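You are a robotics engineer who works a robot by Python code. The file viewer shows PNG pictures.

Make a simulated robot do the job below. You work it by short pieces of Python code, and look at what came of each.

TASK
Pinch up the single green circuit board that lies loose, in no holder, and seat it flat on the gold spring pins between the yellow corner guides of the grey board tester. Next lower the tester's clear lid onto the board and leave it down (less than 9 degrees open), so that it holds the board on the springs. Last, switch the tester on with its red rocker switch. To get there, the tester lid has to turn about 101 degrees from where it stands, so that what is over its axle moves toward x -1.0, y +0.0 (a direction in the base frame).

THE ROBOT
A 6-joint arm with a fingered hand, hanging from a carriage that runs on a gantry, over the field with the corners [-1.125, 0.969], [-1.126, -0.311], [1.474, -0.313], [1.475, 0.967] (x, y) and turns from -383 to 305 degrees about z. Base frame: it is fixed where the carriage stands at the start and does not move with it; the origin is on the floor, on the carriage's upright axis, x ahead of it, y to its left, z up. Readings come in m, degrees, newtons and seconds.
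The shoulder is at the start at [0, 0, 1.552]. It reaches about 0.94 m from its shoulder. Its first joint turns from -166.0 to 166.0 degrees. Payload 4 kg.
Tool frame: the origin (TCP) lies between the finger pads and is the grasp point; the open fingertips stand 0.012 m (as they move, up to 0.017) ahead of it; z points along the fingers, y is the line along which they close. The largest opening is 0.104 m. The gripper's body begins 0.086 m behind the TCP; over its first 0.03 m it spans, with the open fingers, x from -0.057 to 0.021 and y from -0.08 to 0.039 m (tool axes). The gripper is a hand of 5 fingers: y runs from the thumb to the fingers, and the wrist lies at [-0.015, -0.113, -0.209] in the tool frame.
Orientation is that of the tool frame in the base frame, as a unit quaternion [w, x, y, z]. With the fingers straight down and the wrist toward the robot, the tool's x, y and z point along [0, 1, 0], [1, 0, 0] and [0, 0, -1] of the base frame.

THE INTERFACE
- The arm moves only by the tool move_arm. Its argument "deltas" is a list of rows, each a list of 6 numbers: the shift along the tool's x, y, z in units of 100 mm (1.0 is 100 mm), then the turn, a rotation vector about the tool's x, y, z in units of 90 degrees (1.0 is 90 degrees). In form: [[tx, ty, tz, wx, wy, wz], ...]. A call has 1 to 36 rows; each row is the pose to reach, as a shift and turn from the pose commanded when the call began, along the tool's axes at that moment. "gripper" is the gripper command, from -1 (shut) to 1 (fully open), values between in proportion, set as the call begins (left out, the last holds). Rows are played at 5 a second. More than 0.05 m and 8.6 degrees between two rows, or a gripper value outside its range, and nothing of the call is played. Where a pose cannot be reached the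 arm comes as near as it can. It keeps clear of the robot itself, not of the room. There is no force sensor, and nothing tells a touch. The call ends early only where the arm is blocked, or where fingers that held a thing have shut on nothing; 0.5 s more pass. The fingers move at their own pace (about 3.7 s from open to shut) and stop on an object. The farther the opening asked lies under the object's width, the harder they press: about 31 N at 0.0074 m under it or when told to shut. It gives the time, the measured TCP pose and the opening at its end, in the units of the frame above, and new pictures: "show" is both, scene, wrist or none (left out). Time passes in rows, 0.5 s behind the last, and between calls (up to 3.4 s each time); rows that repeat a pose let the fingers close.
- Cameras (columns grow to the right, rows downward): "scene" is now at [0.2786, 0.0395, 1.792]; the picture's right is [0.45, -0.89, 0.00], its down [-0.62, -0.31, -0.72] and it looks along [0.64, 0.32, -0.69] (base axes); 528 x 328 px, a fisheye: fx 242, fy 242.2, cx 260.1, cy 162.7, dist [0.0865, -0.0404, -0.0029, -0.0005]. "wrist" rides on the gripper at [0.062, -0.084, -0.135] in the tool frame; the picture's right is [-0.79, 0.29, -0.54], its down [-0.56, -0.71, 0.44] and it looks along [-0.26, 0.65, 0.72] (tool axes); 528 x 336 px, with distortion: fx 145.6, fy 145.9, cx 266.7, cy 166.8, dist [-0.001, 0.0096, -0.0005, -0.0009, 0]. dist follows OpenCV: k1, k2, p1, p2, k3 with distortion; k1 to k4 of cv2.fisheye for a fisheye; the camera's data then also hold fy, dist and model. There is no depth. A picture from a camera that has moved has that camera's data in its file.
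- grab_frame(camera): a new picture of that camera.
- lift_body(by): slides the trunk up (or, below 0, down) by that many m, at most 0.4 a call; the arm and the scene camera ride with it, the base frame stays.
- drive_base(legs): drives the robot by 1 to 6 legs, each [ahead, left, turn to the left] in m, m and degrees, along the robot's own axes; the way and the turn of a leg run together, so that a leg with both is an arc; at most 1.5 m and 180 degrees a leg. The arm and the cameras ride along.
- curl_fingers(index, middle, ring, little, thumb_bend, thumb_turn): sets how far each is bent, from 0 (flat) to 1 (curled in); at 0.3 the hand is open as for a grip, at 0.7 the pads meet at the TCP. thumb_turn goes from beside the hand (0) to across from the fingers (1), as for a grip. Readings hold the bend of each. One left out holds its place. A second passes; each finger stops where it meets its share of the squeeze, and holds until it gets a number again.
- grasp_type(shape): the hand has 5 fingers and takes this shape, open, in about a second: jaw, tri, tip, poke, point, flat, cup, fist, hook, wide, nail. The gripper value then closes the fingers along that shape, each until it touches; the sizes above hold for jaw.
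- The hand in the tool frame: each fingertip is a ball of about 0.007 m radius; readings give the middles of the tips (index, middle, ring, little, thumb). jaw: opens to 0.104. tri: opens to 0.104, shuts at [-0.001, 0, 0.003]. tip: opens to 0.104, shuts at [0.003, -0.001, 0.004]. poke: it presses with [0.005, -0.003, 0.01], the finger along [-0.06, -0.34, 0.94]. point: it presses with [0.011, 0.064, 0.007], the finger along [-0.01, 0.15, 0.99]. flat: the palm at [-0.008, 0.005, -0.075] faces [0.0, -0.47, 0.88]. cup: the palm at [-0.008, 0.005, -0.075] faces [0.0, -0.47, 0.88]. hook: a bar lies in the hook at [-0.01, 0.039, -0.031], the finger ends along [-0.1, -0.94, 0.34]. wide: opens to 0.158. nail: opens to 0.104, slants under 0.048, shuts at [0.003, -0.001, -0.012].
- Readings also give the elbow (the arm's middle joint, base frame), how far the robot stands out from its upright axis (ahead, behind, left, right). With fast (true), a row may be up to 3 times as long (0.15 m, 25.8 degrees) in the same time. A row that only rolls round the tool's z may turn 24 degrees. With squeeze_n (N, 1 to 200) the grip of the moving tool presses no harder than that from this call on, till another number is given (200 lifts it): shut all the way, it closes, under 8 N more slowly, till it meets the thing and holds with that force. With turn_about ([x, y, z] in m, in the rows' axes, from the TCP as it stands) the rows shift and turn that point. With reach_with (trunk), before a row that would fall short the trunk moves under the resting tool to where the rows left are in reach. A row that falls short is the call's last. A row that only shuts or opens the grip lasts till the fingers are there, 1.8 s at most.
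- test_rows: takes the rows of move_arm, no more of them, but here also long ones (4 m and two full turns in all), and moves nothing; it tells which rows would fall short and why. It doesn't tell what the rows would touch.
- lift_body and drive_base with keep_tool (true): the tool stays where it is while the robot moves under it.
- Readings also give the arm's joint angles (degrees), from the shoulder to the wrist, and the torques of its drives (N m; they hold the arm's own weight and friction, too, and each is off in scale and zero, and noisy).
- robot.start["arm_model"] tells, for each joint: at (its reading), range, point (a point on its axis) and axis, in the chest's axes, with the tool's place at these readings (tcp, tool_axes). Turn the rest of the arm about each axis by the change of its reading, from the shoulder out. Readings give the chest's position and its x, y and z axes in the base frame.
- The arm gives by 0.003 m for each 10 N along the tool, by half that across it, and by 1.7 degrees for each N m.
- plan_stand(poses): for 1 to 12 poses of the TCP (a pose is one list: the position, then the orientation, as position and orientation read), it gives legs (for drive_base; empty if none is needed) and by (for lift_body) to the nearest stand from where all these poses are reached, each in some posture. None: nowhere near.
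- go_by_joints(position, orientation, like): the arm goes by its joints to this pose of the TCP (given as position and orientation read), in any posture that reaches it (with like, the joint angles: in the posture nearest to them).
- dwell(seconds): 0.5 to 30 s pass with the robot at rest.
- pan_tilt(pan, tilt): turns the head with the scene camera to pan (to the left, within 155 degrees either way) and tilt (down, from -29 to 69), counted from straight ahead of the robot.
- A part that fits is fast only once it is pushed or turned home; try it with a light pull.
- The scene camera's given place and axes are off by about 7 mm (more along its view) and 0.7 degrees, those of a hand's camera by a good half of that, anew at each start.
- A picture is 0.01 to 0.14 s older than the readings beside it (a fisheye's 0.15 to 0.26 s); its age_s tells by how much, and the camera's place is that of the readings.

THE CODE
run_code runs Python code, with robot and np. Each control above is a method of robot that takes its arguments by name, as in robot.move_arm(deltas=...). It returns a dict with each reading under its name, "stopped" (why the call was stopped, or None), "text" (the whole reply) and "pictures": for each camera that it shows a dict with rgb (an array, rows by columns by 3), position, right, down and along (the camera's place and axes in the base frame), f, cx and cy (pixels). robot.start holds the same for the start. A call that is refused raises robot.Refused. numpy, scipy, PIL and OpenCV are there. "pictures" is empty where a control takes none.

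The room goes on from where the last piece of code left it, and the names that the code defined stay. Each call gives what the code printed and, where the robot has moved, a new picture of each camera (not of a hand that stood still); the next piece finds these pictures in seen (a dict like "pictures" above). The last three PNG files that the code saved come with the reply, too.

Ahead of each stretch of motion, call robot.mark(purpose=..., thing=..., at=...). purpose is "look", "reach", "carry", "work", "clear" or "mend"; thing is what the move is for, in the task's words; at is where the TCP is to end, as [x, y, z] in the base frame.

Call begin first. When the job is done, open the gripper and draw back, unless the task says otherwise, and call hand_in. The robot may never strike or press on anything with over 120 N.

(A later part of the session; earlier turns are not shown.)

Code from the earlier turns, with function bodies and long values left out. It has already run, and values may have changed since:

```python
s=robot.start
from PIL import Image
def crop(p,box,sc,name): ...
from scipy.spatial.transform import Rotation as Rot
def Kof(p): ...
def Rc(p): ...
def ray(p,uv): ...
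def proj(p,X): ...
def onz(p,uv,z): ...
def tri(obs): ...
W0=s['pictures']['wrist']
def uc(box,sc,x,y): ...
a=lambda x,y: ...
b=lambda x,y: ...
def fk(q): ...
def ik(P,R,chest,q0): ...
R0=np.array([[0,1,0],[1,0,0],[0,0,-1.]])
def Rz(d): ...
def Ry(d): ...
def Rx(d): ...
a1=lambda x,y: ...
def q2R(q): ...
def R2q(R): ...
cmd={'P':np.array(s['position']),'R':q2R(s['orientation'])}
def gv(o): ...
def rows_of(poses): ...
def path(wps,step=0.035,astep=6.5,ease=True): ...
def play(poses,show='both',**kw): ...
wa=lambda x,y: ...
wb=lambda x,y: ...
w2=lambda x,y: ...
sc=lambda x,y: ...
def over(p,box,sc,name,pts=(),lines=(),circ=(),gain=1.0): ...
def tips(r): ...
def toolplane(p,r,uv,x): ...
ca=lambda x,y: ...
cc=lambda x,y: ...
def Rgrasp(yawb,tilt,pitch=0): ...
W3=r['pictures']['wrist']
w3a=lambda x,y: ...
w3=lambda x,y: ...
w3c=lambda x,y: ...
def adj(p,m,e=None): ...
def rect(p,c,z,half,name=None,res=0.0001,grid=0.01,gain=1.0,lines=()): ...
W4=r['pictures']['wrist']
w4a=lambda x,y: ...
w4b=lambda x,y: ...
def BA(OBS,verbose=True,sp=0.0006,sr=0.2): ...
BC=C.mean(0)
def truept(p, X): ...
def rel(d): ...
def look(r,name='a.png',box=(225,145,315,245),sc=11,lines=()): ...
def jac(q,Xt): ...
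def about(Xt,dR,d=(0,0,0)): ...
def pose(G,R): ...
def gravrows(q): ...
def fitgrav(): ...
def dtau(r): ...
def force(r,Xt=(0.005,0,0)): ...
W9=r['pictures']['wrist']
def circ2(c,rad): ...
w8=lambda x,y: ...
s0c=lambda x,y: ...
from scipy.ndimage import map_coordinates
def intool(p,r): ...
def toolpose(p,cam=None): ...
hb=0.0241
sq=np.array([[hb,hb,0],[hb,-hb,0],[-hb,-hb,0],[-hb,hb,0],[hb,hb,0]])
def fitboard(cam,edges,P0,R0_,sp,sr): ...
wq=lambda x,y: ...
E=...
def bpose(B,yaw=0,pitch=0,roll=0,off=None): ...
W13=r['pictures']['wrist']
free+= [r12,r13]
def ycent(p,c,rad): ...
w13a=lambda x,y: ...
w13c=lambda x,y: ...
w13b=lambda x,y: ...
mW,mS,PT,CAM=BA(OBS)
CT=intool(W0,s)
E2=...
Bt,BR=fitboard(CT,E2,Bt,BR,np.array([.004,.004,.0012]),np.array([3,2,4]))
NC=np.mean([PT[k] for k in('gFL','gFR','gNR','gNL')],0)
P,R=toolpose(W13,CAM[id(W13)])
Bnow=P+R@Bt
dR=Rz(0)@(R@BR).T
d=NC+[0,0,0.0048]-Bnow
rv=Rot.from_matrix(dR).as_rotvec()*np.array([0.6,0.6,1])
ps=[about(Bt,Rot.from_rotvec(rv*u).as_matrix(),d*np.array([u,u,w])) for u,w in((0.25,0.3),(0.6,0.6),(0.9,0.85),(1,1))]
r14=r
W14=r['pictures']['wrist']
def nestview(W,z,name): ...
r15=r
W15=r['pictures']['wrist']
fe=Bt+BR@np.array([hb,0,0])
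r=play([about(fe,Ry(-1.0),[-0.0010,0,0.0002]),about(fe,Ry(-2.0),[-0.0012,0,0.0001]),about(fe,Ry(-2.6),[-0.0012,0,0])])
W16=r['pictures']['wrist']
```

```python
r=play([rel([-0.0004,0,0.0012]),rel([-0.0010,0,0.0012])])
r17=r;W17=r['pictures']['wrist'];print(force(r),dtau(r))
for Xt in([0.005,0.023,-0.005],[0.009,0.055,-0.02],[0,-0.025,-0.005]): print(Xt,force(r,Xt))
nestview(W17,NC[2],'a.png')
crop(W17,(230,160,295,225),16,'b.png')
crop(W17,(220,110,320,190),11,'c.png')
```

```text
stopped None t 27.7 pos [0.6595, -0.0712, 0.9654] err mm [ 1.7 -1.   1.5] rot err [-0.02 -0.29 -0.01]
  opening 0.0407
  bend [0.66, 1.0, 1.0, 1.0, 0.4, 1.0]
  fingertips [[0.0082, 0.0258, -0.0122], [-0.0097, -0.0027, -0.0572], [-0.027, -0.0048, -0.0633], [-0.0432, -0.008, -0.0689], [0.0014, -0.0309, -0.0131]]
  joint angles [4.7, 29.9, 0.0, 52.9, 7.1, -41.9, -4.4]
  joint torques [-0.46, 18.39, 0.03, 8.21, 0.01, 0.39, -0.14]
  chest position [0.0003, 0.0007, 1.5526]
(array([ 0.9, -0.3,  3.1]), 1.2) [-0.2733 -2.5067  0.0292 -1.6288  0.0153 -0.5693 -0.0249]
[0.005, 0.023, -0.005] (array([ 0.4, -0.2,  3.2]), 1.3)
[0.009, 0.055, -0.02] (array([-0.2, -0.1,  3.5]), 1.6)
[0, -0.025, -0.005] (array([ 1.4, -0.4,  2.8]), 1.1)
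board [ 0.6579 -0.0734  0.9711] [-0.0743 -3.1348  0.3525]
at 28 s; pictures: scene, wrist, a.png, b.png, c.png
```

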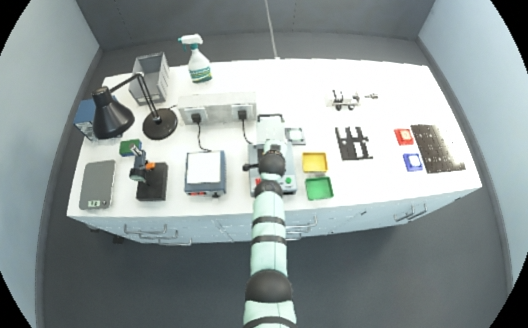

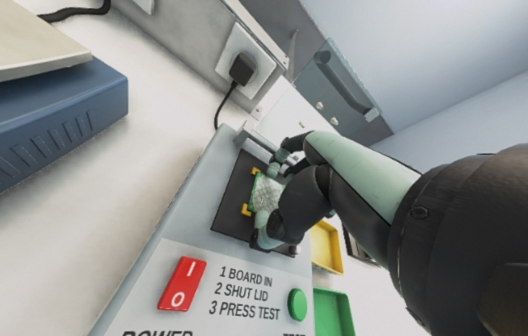

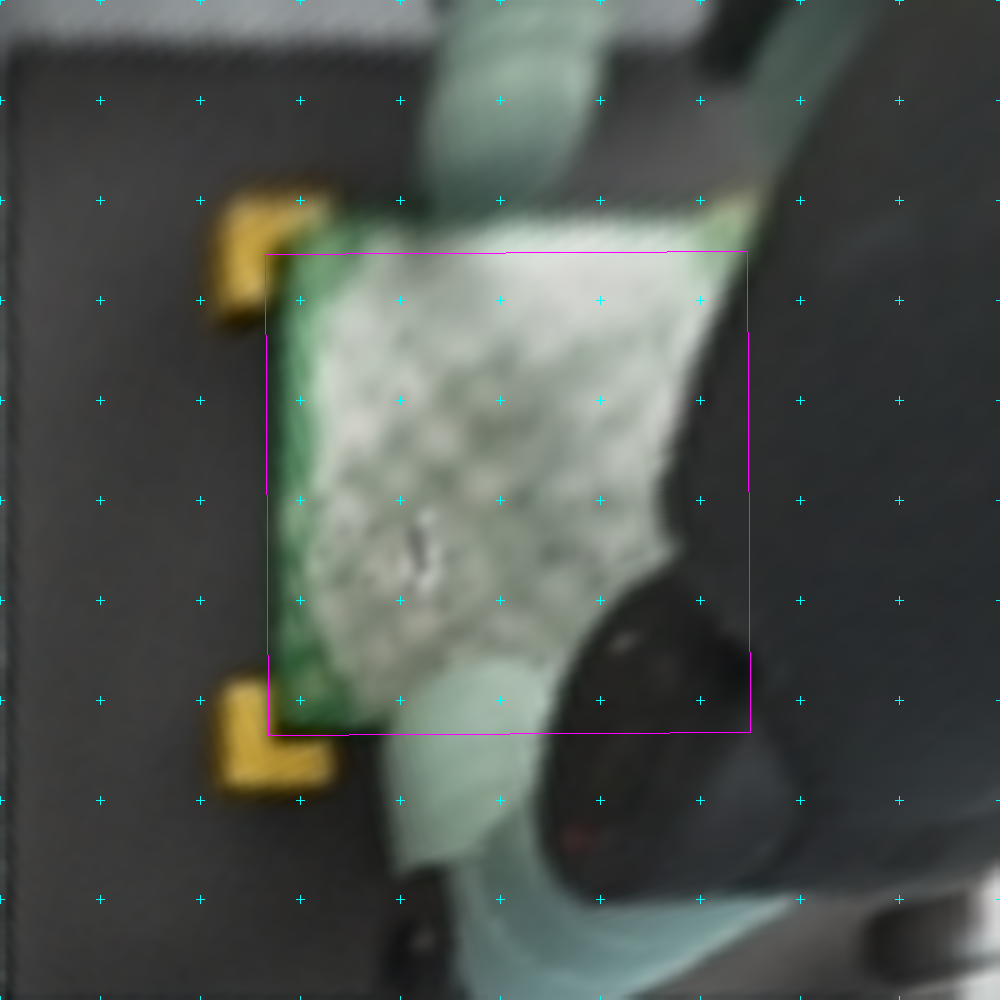

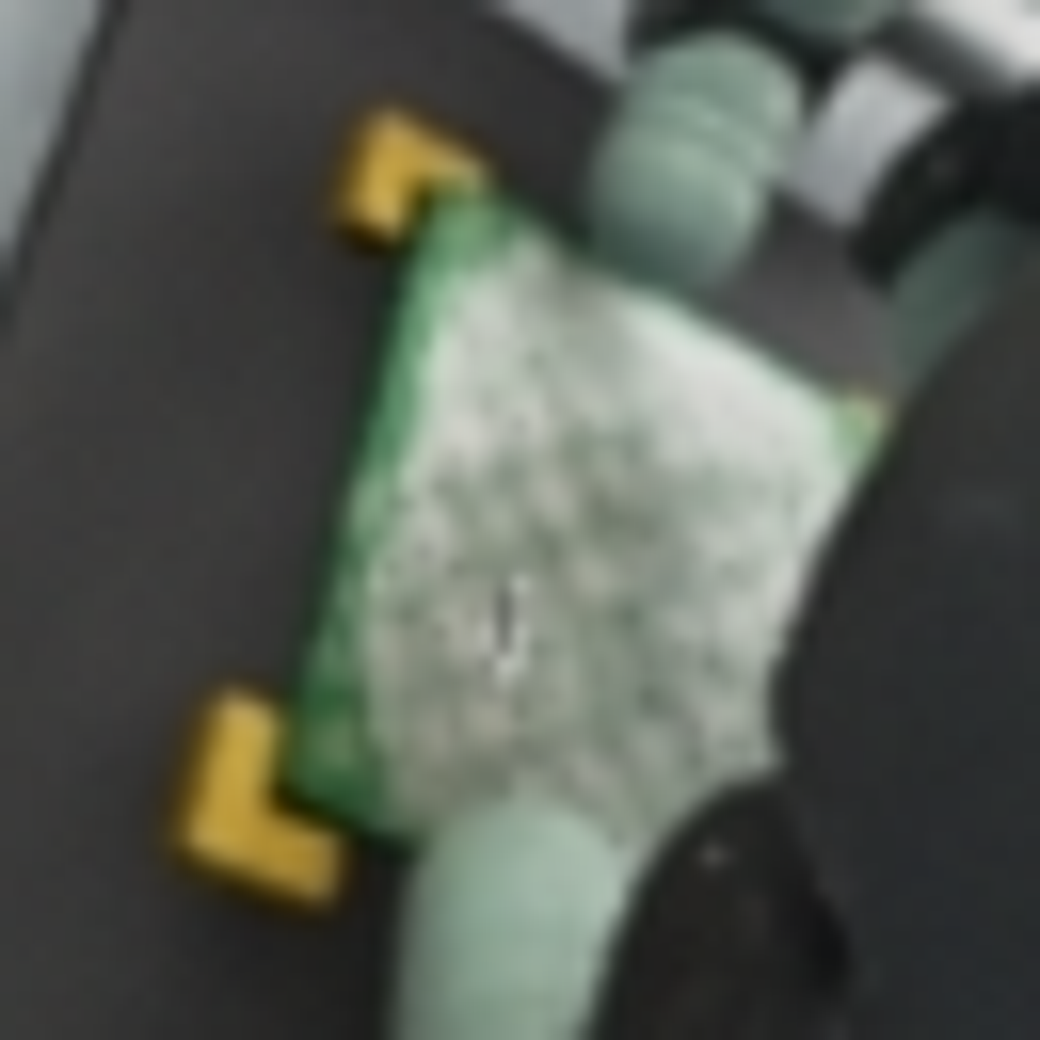

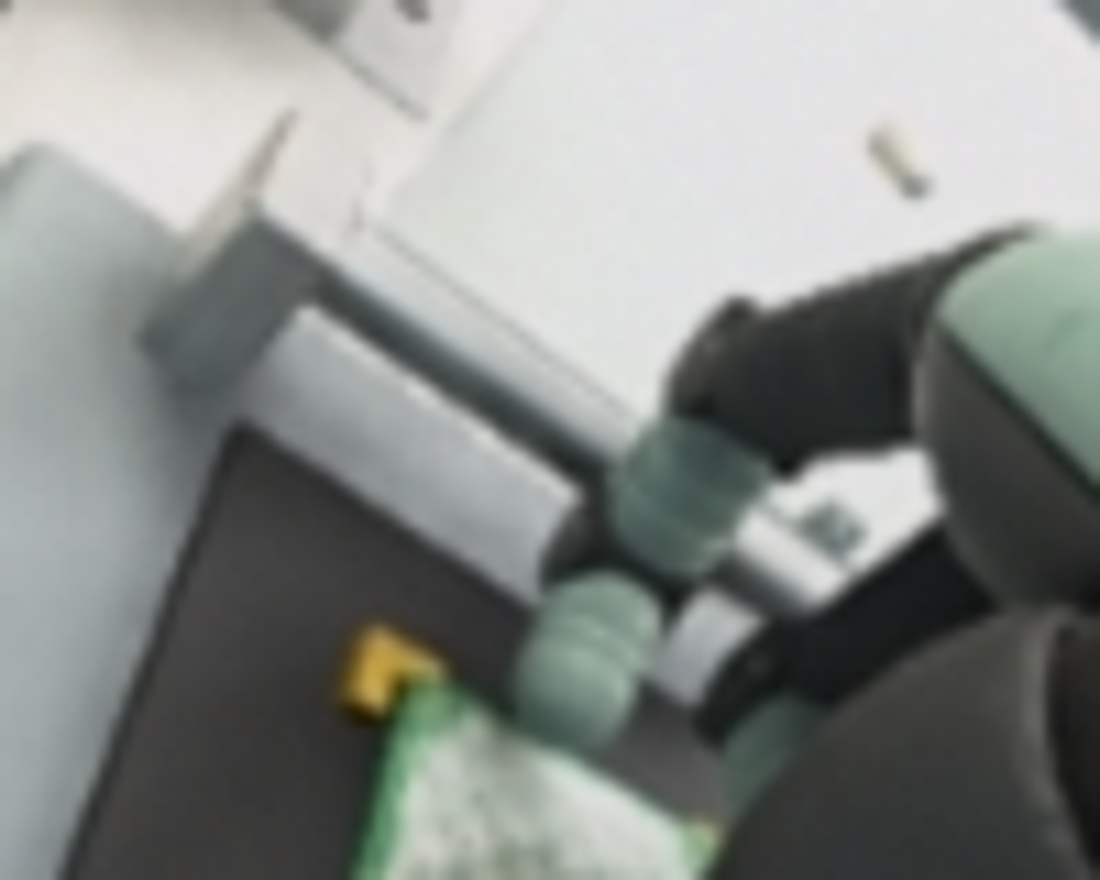

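```python
robot.mark(purpose="clear",thing="green circuit board",at=[0.655,-0.071,0.98])
r=play([rel([-0.0003,0.0002,0.0])]*3,gripper=gv(0.051))
r18=r;W18=r['pictures']['wrist'];print(force(r),dtau(r))
rect(adj(W18,mW),NC,NC[2],0.05,'a.png')
crop(W18,(230,160,295,225),16,'b.png')
```

```text
stopped None t 29.4 pos [0.6619, -0.0712, 0.9675] err mm [ 4.4 -1.2  3.6] rot err [ 0.07 -0.21  0.08]
  opening 0.05
  bend [0.6, 1.0, 1.0, 1.0, 0.38, 1.0]
  fingertips [[0.0088, 0.0309, -0.0115], [-0.0097, -0.0027, -0.0572], [-0.027, -0.0048, -0.0633], [-0.0432, -0.008, -0.0689], [0.0001, -0.0362, -0.0107]]
  joint angles [4.8, 30.0, 0.0, 53.2, 7.1, -42.5, -4.4]
  joint torques [-0.44, 15.57, 0.19, 6.0, -0.09, -0.14, -0.18]
  chest position [0.0006, 0.0006, 1.5527]
(array([ 0. , -0.4,  8.3]), 1.2) [-0.2533 -5.3775  0.1892 -3.8607 -0.0826 -1.0969 -0.0646]
at 29 s; pictures: scene, wrist, a.png, b.png
```

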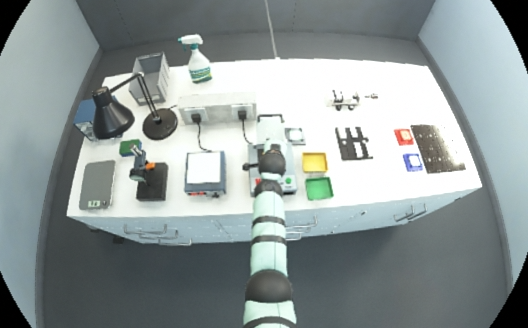

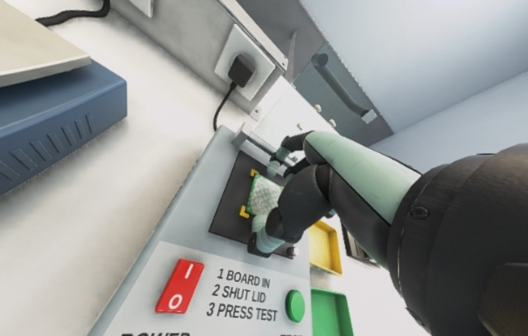

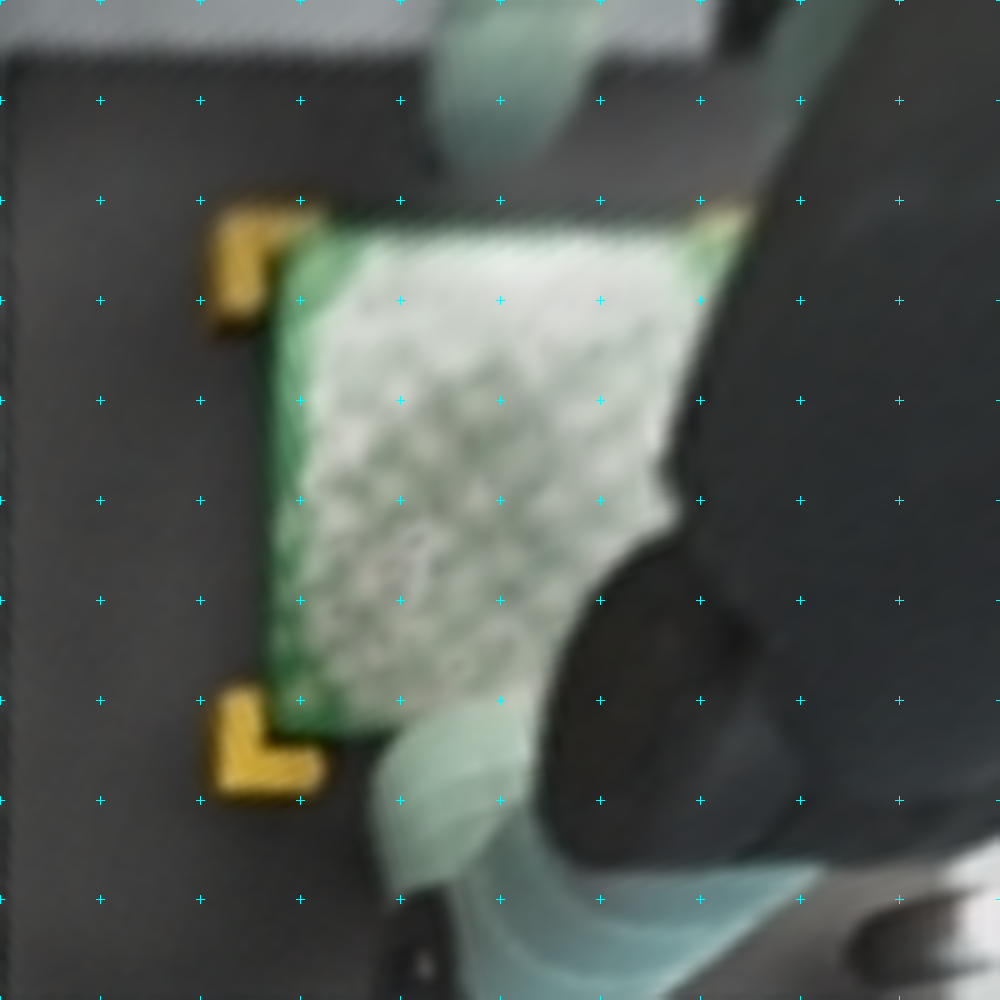

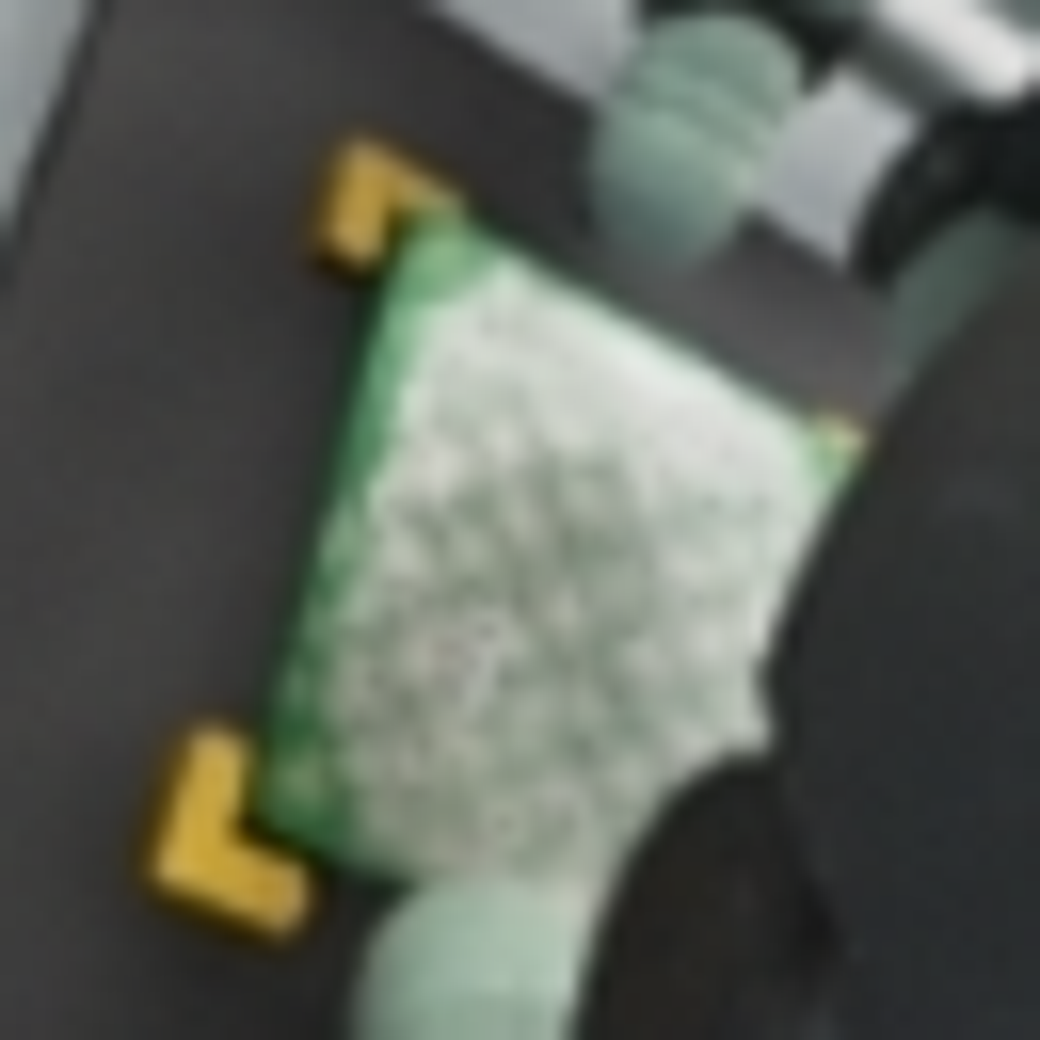

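```python
Rup=Rx(-2)@R0
ps=[rel([0.002,0,0.004]),rel([0.002,0,0.009]),rel([-0.002,0,0.016])]
sv=dict(cmd);cmd['P'],cmd['R']=ps[-1]
ps+=path([([0.643,-0.073,0.993],cmd['R']),([0.636,-0.080,1.022],Rup)],step=0.013,ease=False)
cmd.update(sv)
r=play(ps)
r19=r;W19=r['pictures']['wrist'];print(force(r),dtau(r))
rect(adj(W19,mW),NC,NC[2],0.05,'a.png')
crop(W19,(205,160,280,235),14,'b.png')
```

```text
stopped None t 31.3 pos [0.6367, -0.0802, 1.0218] err mm [ 0.7 -0.2 -0.2] rot err [-0.11 -0.   -0.  ]
  opening 0.0508
  bend [0.58, 0.93, 0.95, 0.96, 0.38, 1.0]
  fingertips [[0.0085, 0.0322, -0.0096], [-0.0098, -0.0042, -0.047], [-0.0256, -0.0074, -0.0563], [-0.0416, -0.0101, -0.0617], [0.0007, -0.0343, -0.0106]]
  joint angles [11.0, 27.1, 0.0, 69.1, -9.6, -59.1, -1.8]
  joint torques [-0.11, 21.15, 0.02, 9.65, 0.0, 0.97, -0.1]
  chest position [0.0001, 0.0007, 1.5526]
(array([-1. ,  0.1,  0.7]), 3.7) [ 0.0767  0.7042  0.0192 -0.5628 -0.0103  0.0583  0.0219]
at 31 s; pictures: scene, wrist, a.png, b.png
```

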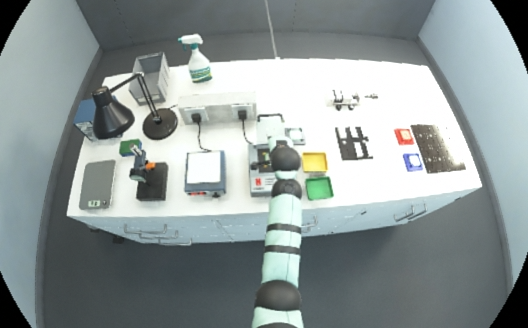

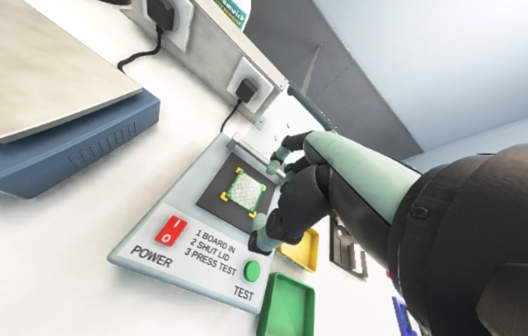

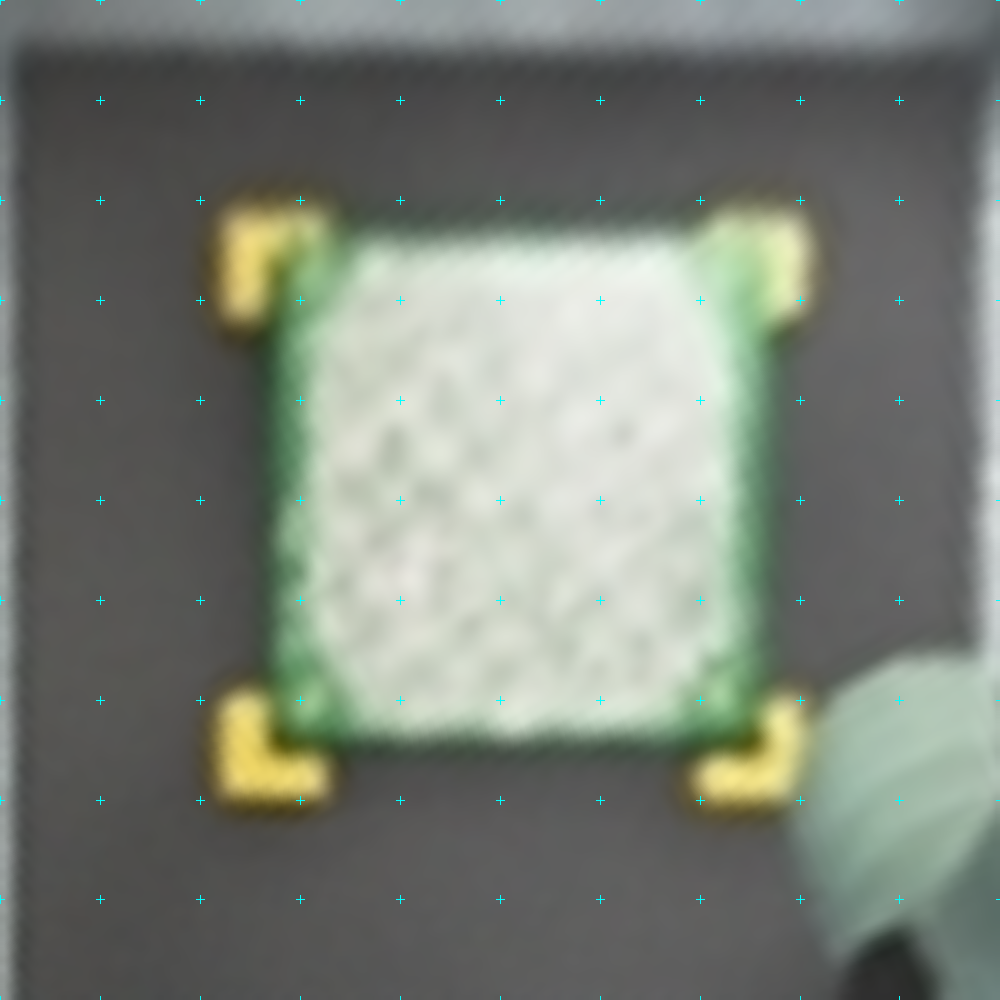

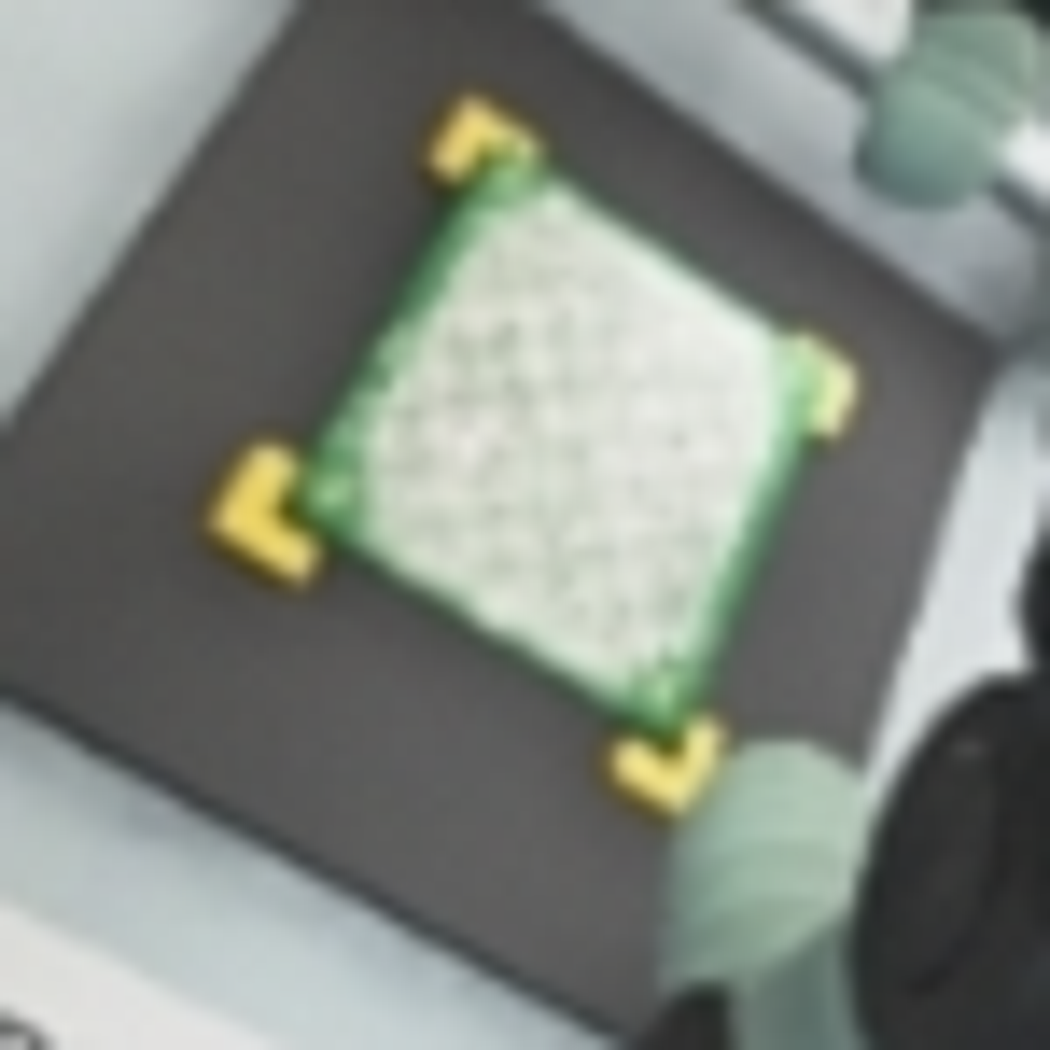

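```python
free.append(r19);gp=fitgrav()
def avgframe(n=6):
    fr=[robot.grab_frame(camera='wrist')['pictures']['wrist'] for _ in range(n)]
    q=dict(fr[0]);q['lin']=np.mean([(f['rgb']/255.)**2.2 for f in fr],0);q['rgb']=(q['lin']**(1/2.2)*255).round().astype(np.uint8);return q
W19a=avgframe()
import matplotlib;matplotlib.use('Agg')
```

```text
Traceback (most recent call last):
  File "code42", line 7, in <module>
    import matplotlib;matplotlib.use('Agg')
    ^^^^^^^^^^^^^^^^^
ModuleNotFoundError: No module named 'matplotlib'
at 31 s; pictures: none, as the robot has not moved
```

```python
def lin(p): return p['lin'] if 'lin' in p else (p['rgb']/255.)**2.2
def prof(p,ax,t,span,z=None,ch=1):
    z=NC[2] if z is None else z
    q=adj(p,mW);o=np.linspace(*span,25);Tt,Oo=np.meshgrid(t,o)
    X=np.stack([Tt,Oo] if ax==0 else [Oo,Tt],-1).reshape(-1,2)/1000+NC[:2]
    uv=proj(q,np.c_[X,np.full(len(X),z)]);return map_coordinates(lin(p)[...,ch],[uv[:,1],uv[:,0]],order=3).reshape(Tt.shape).mean(0)
def edge(p,ax,t0,t1,span,ch=1):
    t=np.linspace(t0,t1,81);v=prof(p,ax,t,span,ch=ch);g=np.gradient(v);i=g.argmax();return round(float(t[i]),2)
for nm,p in (('W19',W19a),('W18',W18),('W17',W17),('W16',W16),('W15',W15)):
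    print(nm,'NL outer y',edge(p,1,32,26,(-27,-21),0),'inner y',edge(p,1,22,26,(-22,-20),0),'NL outer x',edge(p,0,-33,-27,(20,26),0),'inner x',edge(p,0,-23,-27,(19.5,21.5),0),'FL outer y',edge(p,1,32,26,(21,26),0),'FL outer x',edge(p,0,33,26,(23,26),0))
    print('   board left',[edge(p,1,26,21,sp) for sp in((-16,-8),(-8,0),(0,8),(8,16))],'far',[edge(p,0,31,22,sp) for sp in((8,14),(-4,4),(-14,-6))],'near',[edge(p,0,-27,-20,sp) for sp in((13,16),(-4,4),(-14,-6))])
p=W19a
print('right',[edge(p,1,-30,-24.5,sp) for sp in((-16,-8),(-8,0),(0,8),(8,16))],'NR outer y',edge(p,1,-33,-28,(-28,-23),0),'FR outer y',edge(p,1,-34,-28,(21,26),0),'NR outer x',edge(p,0,-33,-27,(-28,-22),0),'FR outer x',edge(p,0,33,26,(-29,-24),0))
rect(adj(W19a,mW),NC,NC[2],0.04,'a.png',res=0.00008)
rect(CAM[id(W13)],NC+[0,0.015,0],NC[2],0.036,'b.png',res=0.00007,gain=1.5)
crop(W9,(335,115,385,160),22,'c.png')
```

```text
W19 NL outer y 27.57 inner y 23.6 NL outer x -29.32 inner x -26.0 FL outer y 27.05 FL outer x 27.93
   board left [21.88, 21.88, 21.0, 21.56] far [25.26, 25.6, 25.71] near [-23.24, -23.24, -22.98]
W18 NL outer y 27.65 inner y 24.1 NL outer x -28.73 inner x -25.25 FL outer y 27.65 FL outer x 28.45
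   board left [22.56, 22.25, 22.19, 22.0] far [25.94, 26.27, 26.39] near [-22.98, -27.0, -22.1]
W17 NL outer y 26.98 inner y 23.4 NL outer x -28.12 inner x -24.65 FL outer y 26.98 FL outer x 29.41
   board left [21.69, 21.62, 21.44, 21.19] far [26.05, 27.06, 27.51] near [-22.45, -23.24, -20.18]
W16 NL outer y 27.43 inner y 23.95 NL outer x -28.5 inner x -25.05 FL outer y 27.5 FL outer x 28.89
   board left [22.06, 21.81, 21.62, 21.38] far [26.39, 27.18, 27.62] near [-22.01, -22.8, -20.0]
W15 NL outer y 28.85 inner y 25.0 NL outer x -29.62 inner x -25.95 FL outer y 28.93 FL outer x 27.75
   board left [23.06, 22.81, 22.75, 22.5] far [24.59, 25.49, 25.82] near [-23.24, -24.2, -21.4]
right [-24.5, -24.5, -24.5, -25.88] NR outer y -29.56 FR outer y -30.48 NR outer x -29.55 FR outer x 28.1
at 31 s; pictures: a.png, b.png, c.png
```

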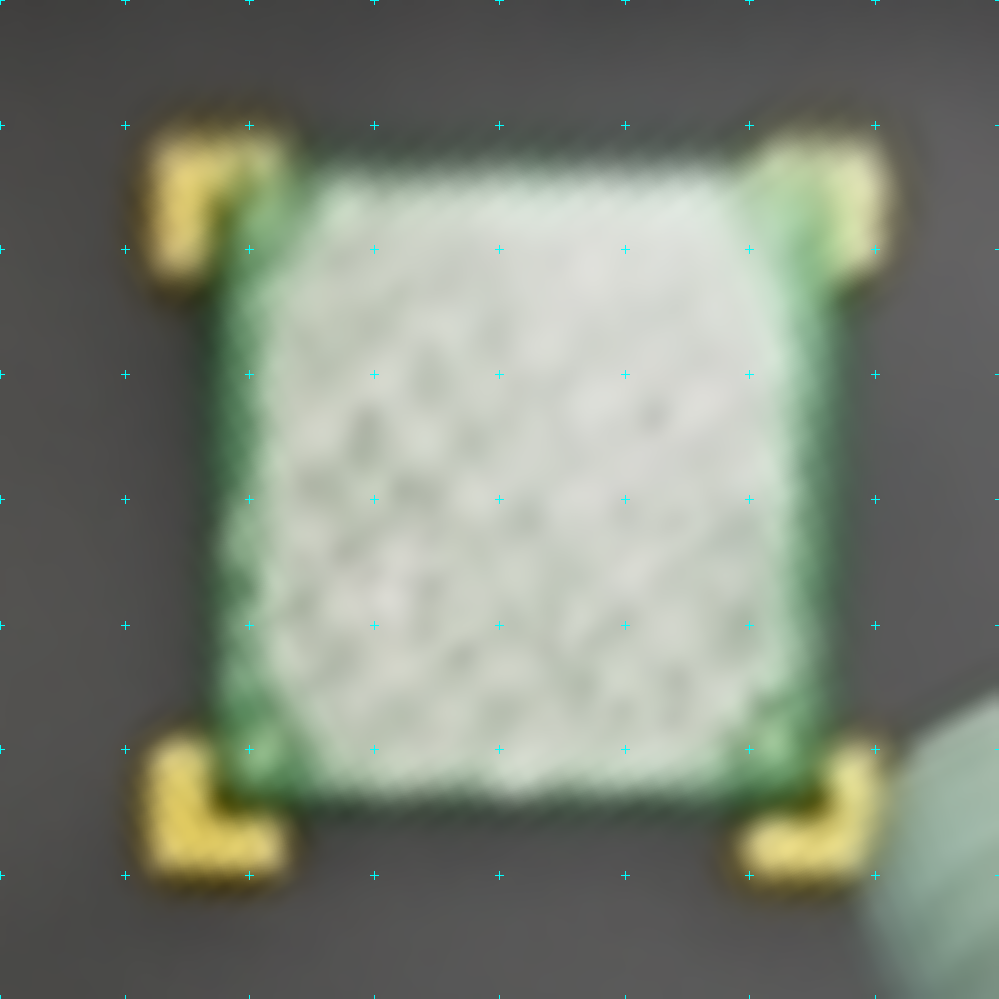

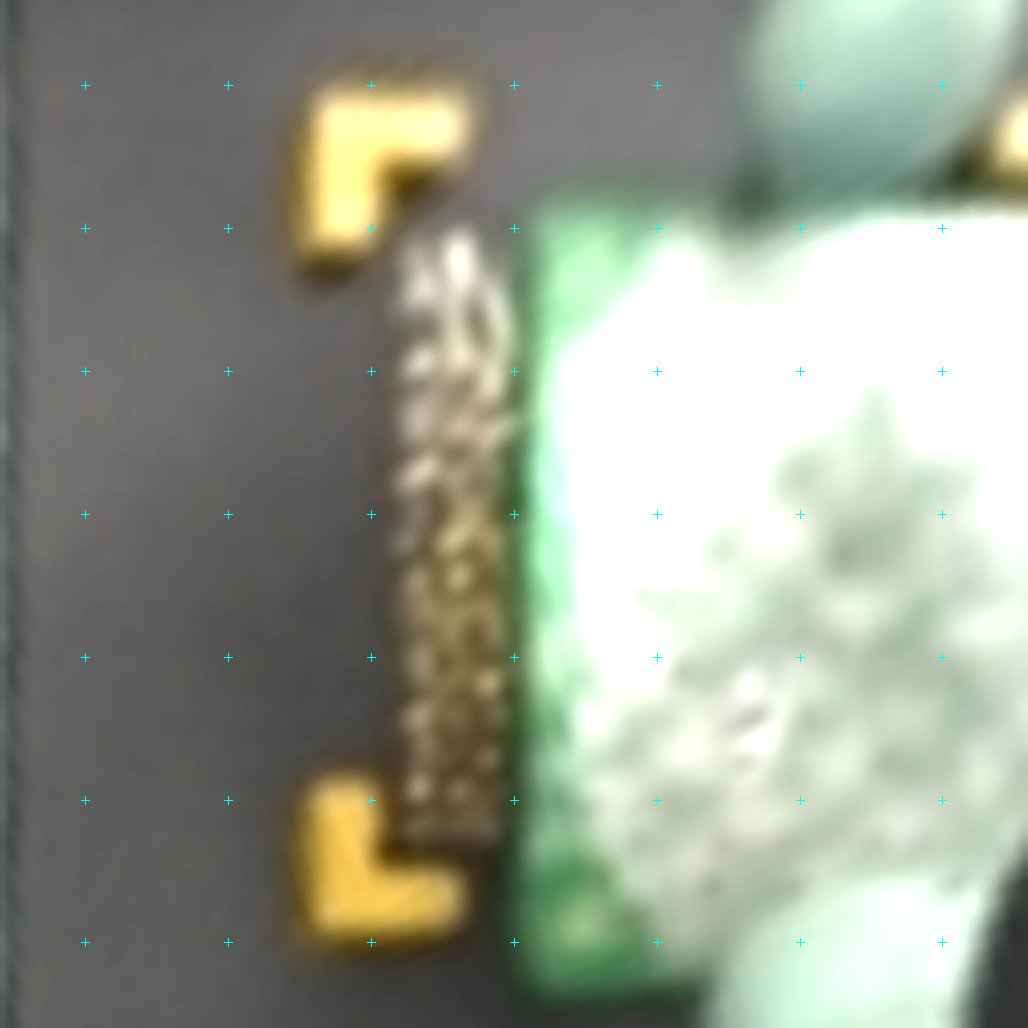

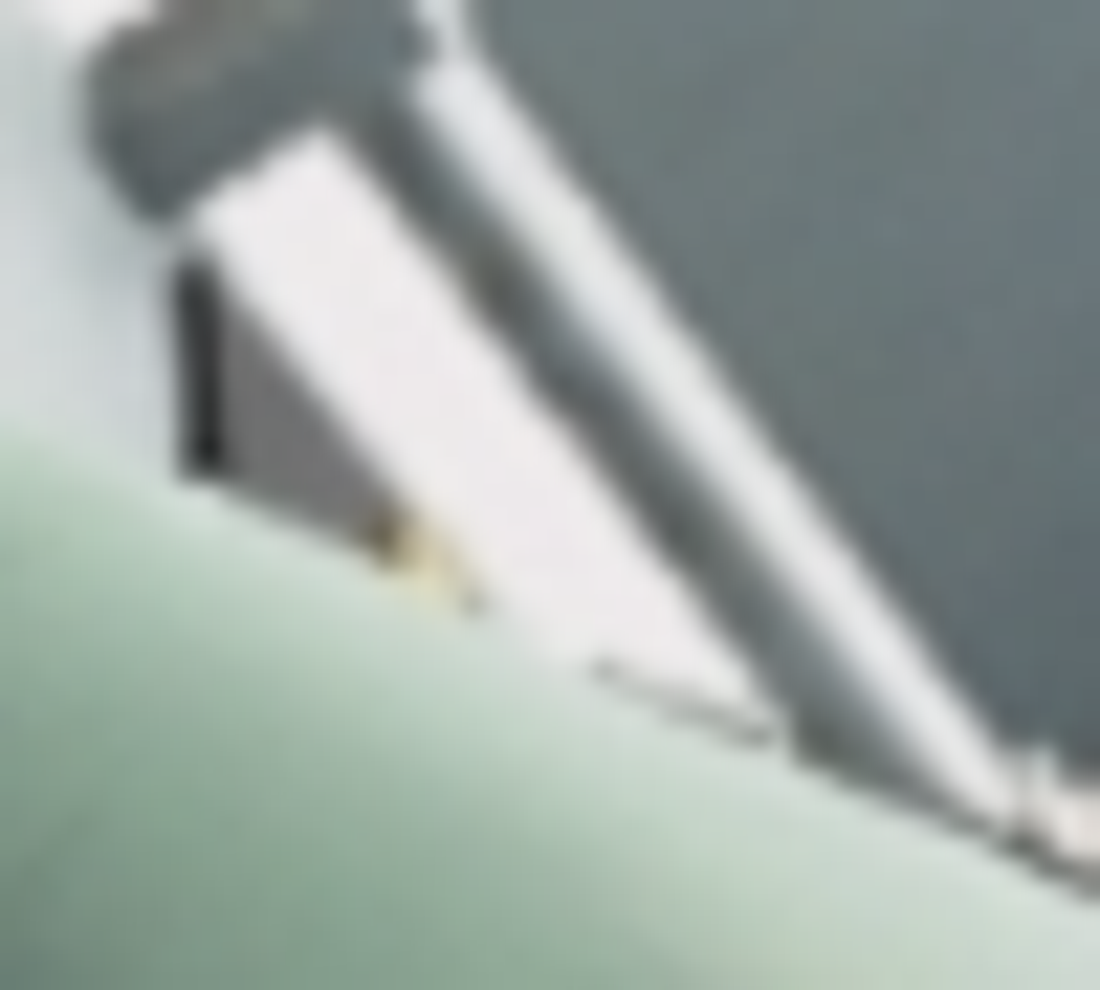

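```python
ims=[]
for W in (W14,W15,W16,W17,W18,W19a):
    ims.append(rect(adj(W,mW),NC,NC[2],0.036,None,res=0.00015,grid=0))
M=Image.new('RGB',(480*3,480*2))
for i,im in enumerate(ims): M.paste(im,((i%3)*480,(i//3)*480))
M.save('a.png')
im1=rect(CAM[id(W3)],BC,0.9002,0.036,None,res=0.00012,grid=0.01);im2=rect(CAM[id(W4)],BC,0.9002,0.036,None,res=0.00012,grid=0.01)
M=Image.new('RGB',(1200,600));M.paste(im1,(0,0));M.paste(im2,(600,0));M.save('b.png')
```

```text
at 31 s; pictures: a.png, b.png
```

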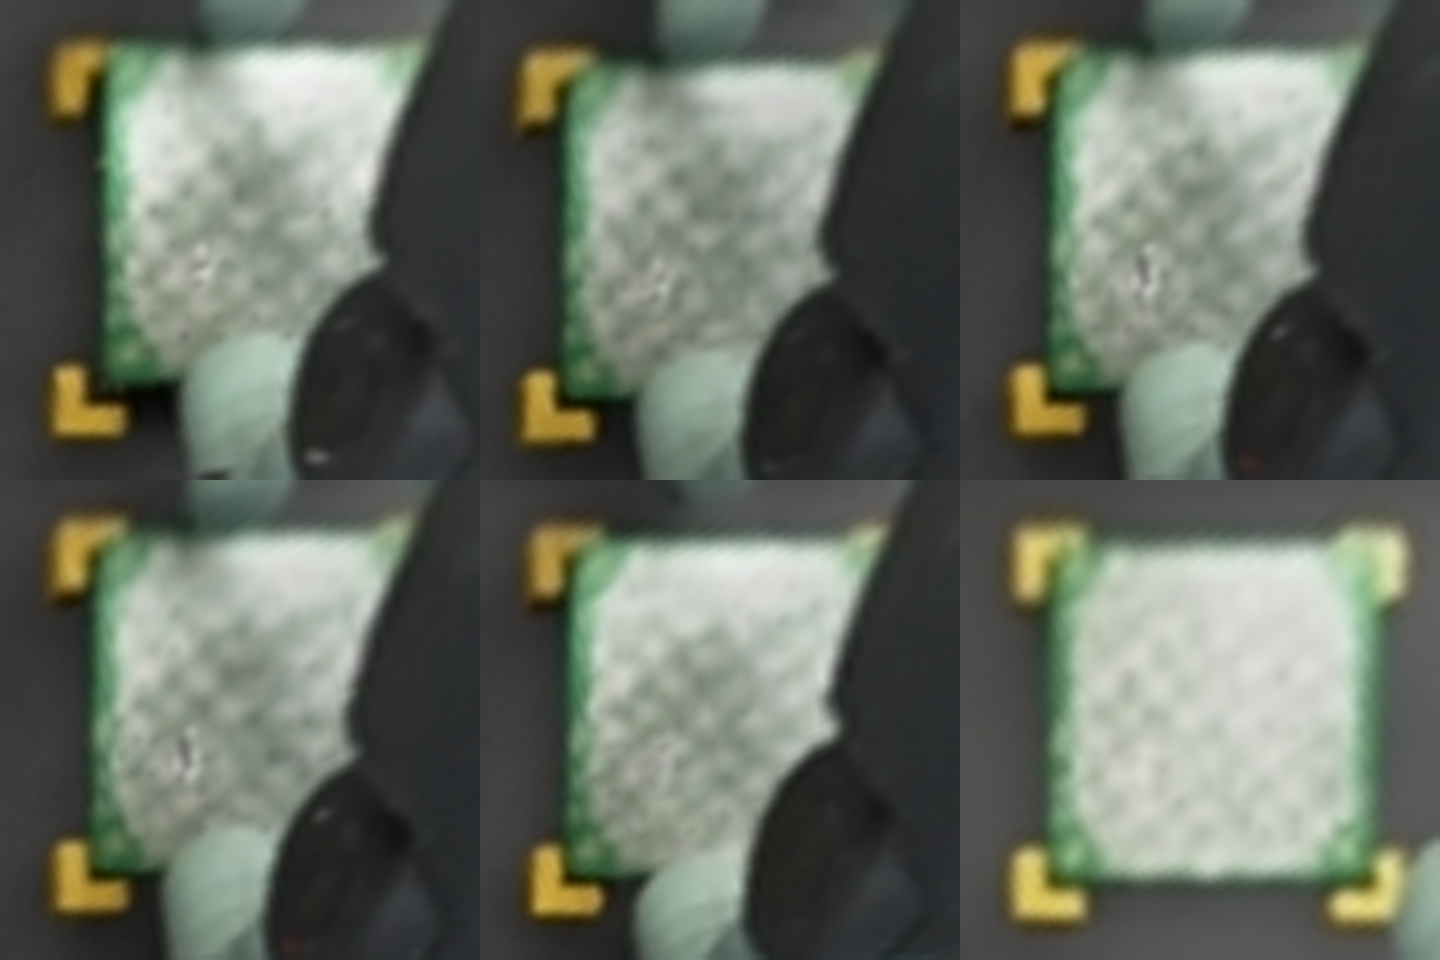

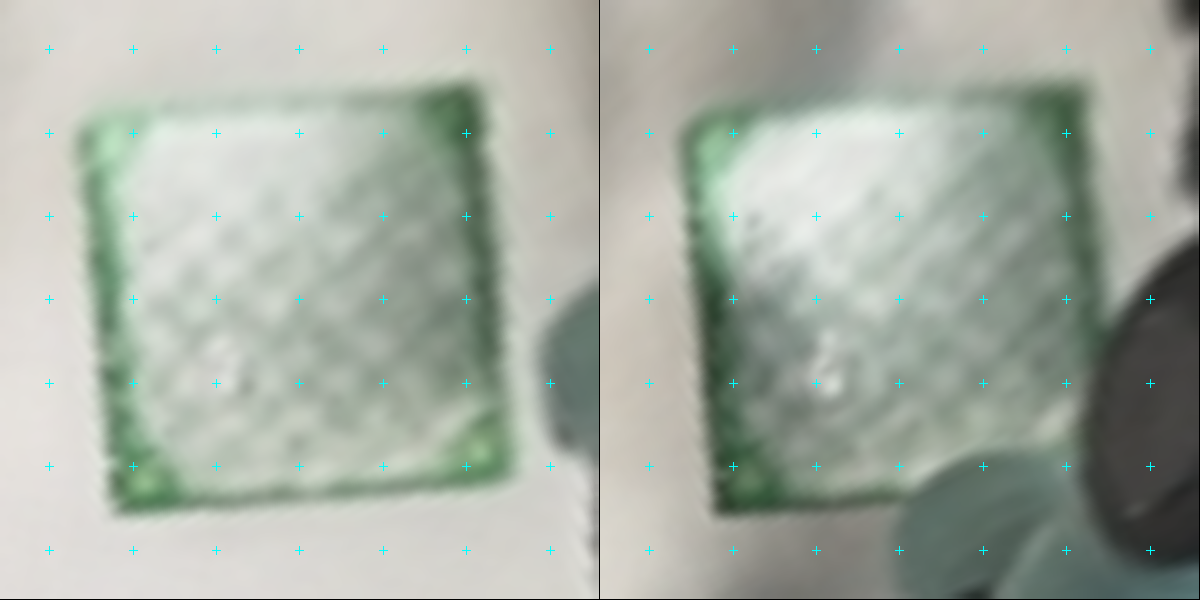

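```python
robot.mark(purpose="work",thing="green circuit board",at=[0.656,-0.071,0.981])
r=robot.grasp_type(shape='tri');print(r['fingertips'],force(r))
ps=path([([0.6375,-0.078,1.010],Rup),([0.645,-0.074,0.996],R0),([0.6575,-0.0703,0.9855],R0)],step=0.0045)
print(len(ps))
r=play(ps,gripper=gv(0.020),squeeze_n=10)
r20=r;W20=r['pictures']['wrist'];print(force(r),dtau(r),tips(r))
T=tips(r)
rect(adj(W20,mW),NC,NC[2],0.05,'a.png',lines=[circ2(T[i],.003) for i in(0,1,4)])
over(adj(W20,mW),(215,110,345,260),7,'b.png',circ=[(T[i],.007) for i in (0,1,4)])
```

```text
[[0.0104, 0.056, 0.0035], [-0.0105, 0.0563, 0.0042], [-0.0256, -0.0074, -0.0563], [-0.0416, -0.0101, -0.0617], [0.0004, -0.0583, 0.0021]] (array([-0.6, -0.1,  1.1]), 1.7)
13
stopped None t 35.2 pos [0.6576, -0.0704, 0.9853] err mm [ 0.1 -0.1 -0.2] rot err [-0.08 -0.08 -0.08]
  opening 0.0203
  bend [0.63, 0.63, 0.95, 0.96, 0.63, 1.0]
  fingertips [[0.0076, 0.0163, 0.0035], [-0.0104, 0.0161, 0.0038], [-0.0259, -0.0076, -0.0549], [-0.0416, -0.0101, -0.0617], [0.0001, -0.0188, 0.0029]]
  joint angles [10.2, 32.1, 0.0, 54.0, -9.4, -49.2, -1.1]
  joint torques [-0.23, 21.66, 0.1, 10.04, 0.04, 0.89, -0.13]
  chest position [0.0002, 0.0007, 1.5526]
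(array([ 0.1,  0.2, -0. ]), 1.8) [-0.051  -0.187   0.0991  0.164   0.1135 -0.0286 -0.0055] [[ 0.6739 -0.0628  0.9818]
 [ 0.6737 -0.0808  0.9815]
 [ 0.6499 -0.0962  1.0402]
 [ 0.6474 -0.1119  1.047 ]
 [ 0.6388 -0.0703  0.9824]]
at 35 s; pictures: scene, wrist, a.png, b.png
```

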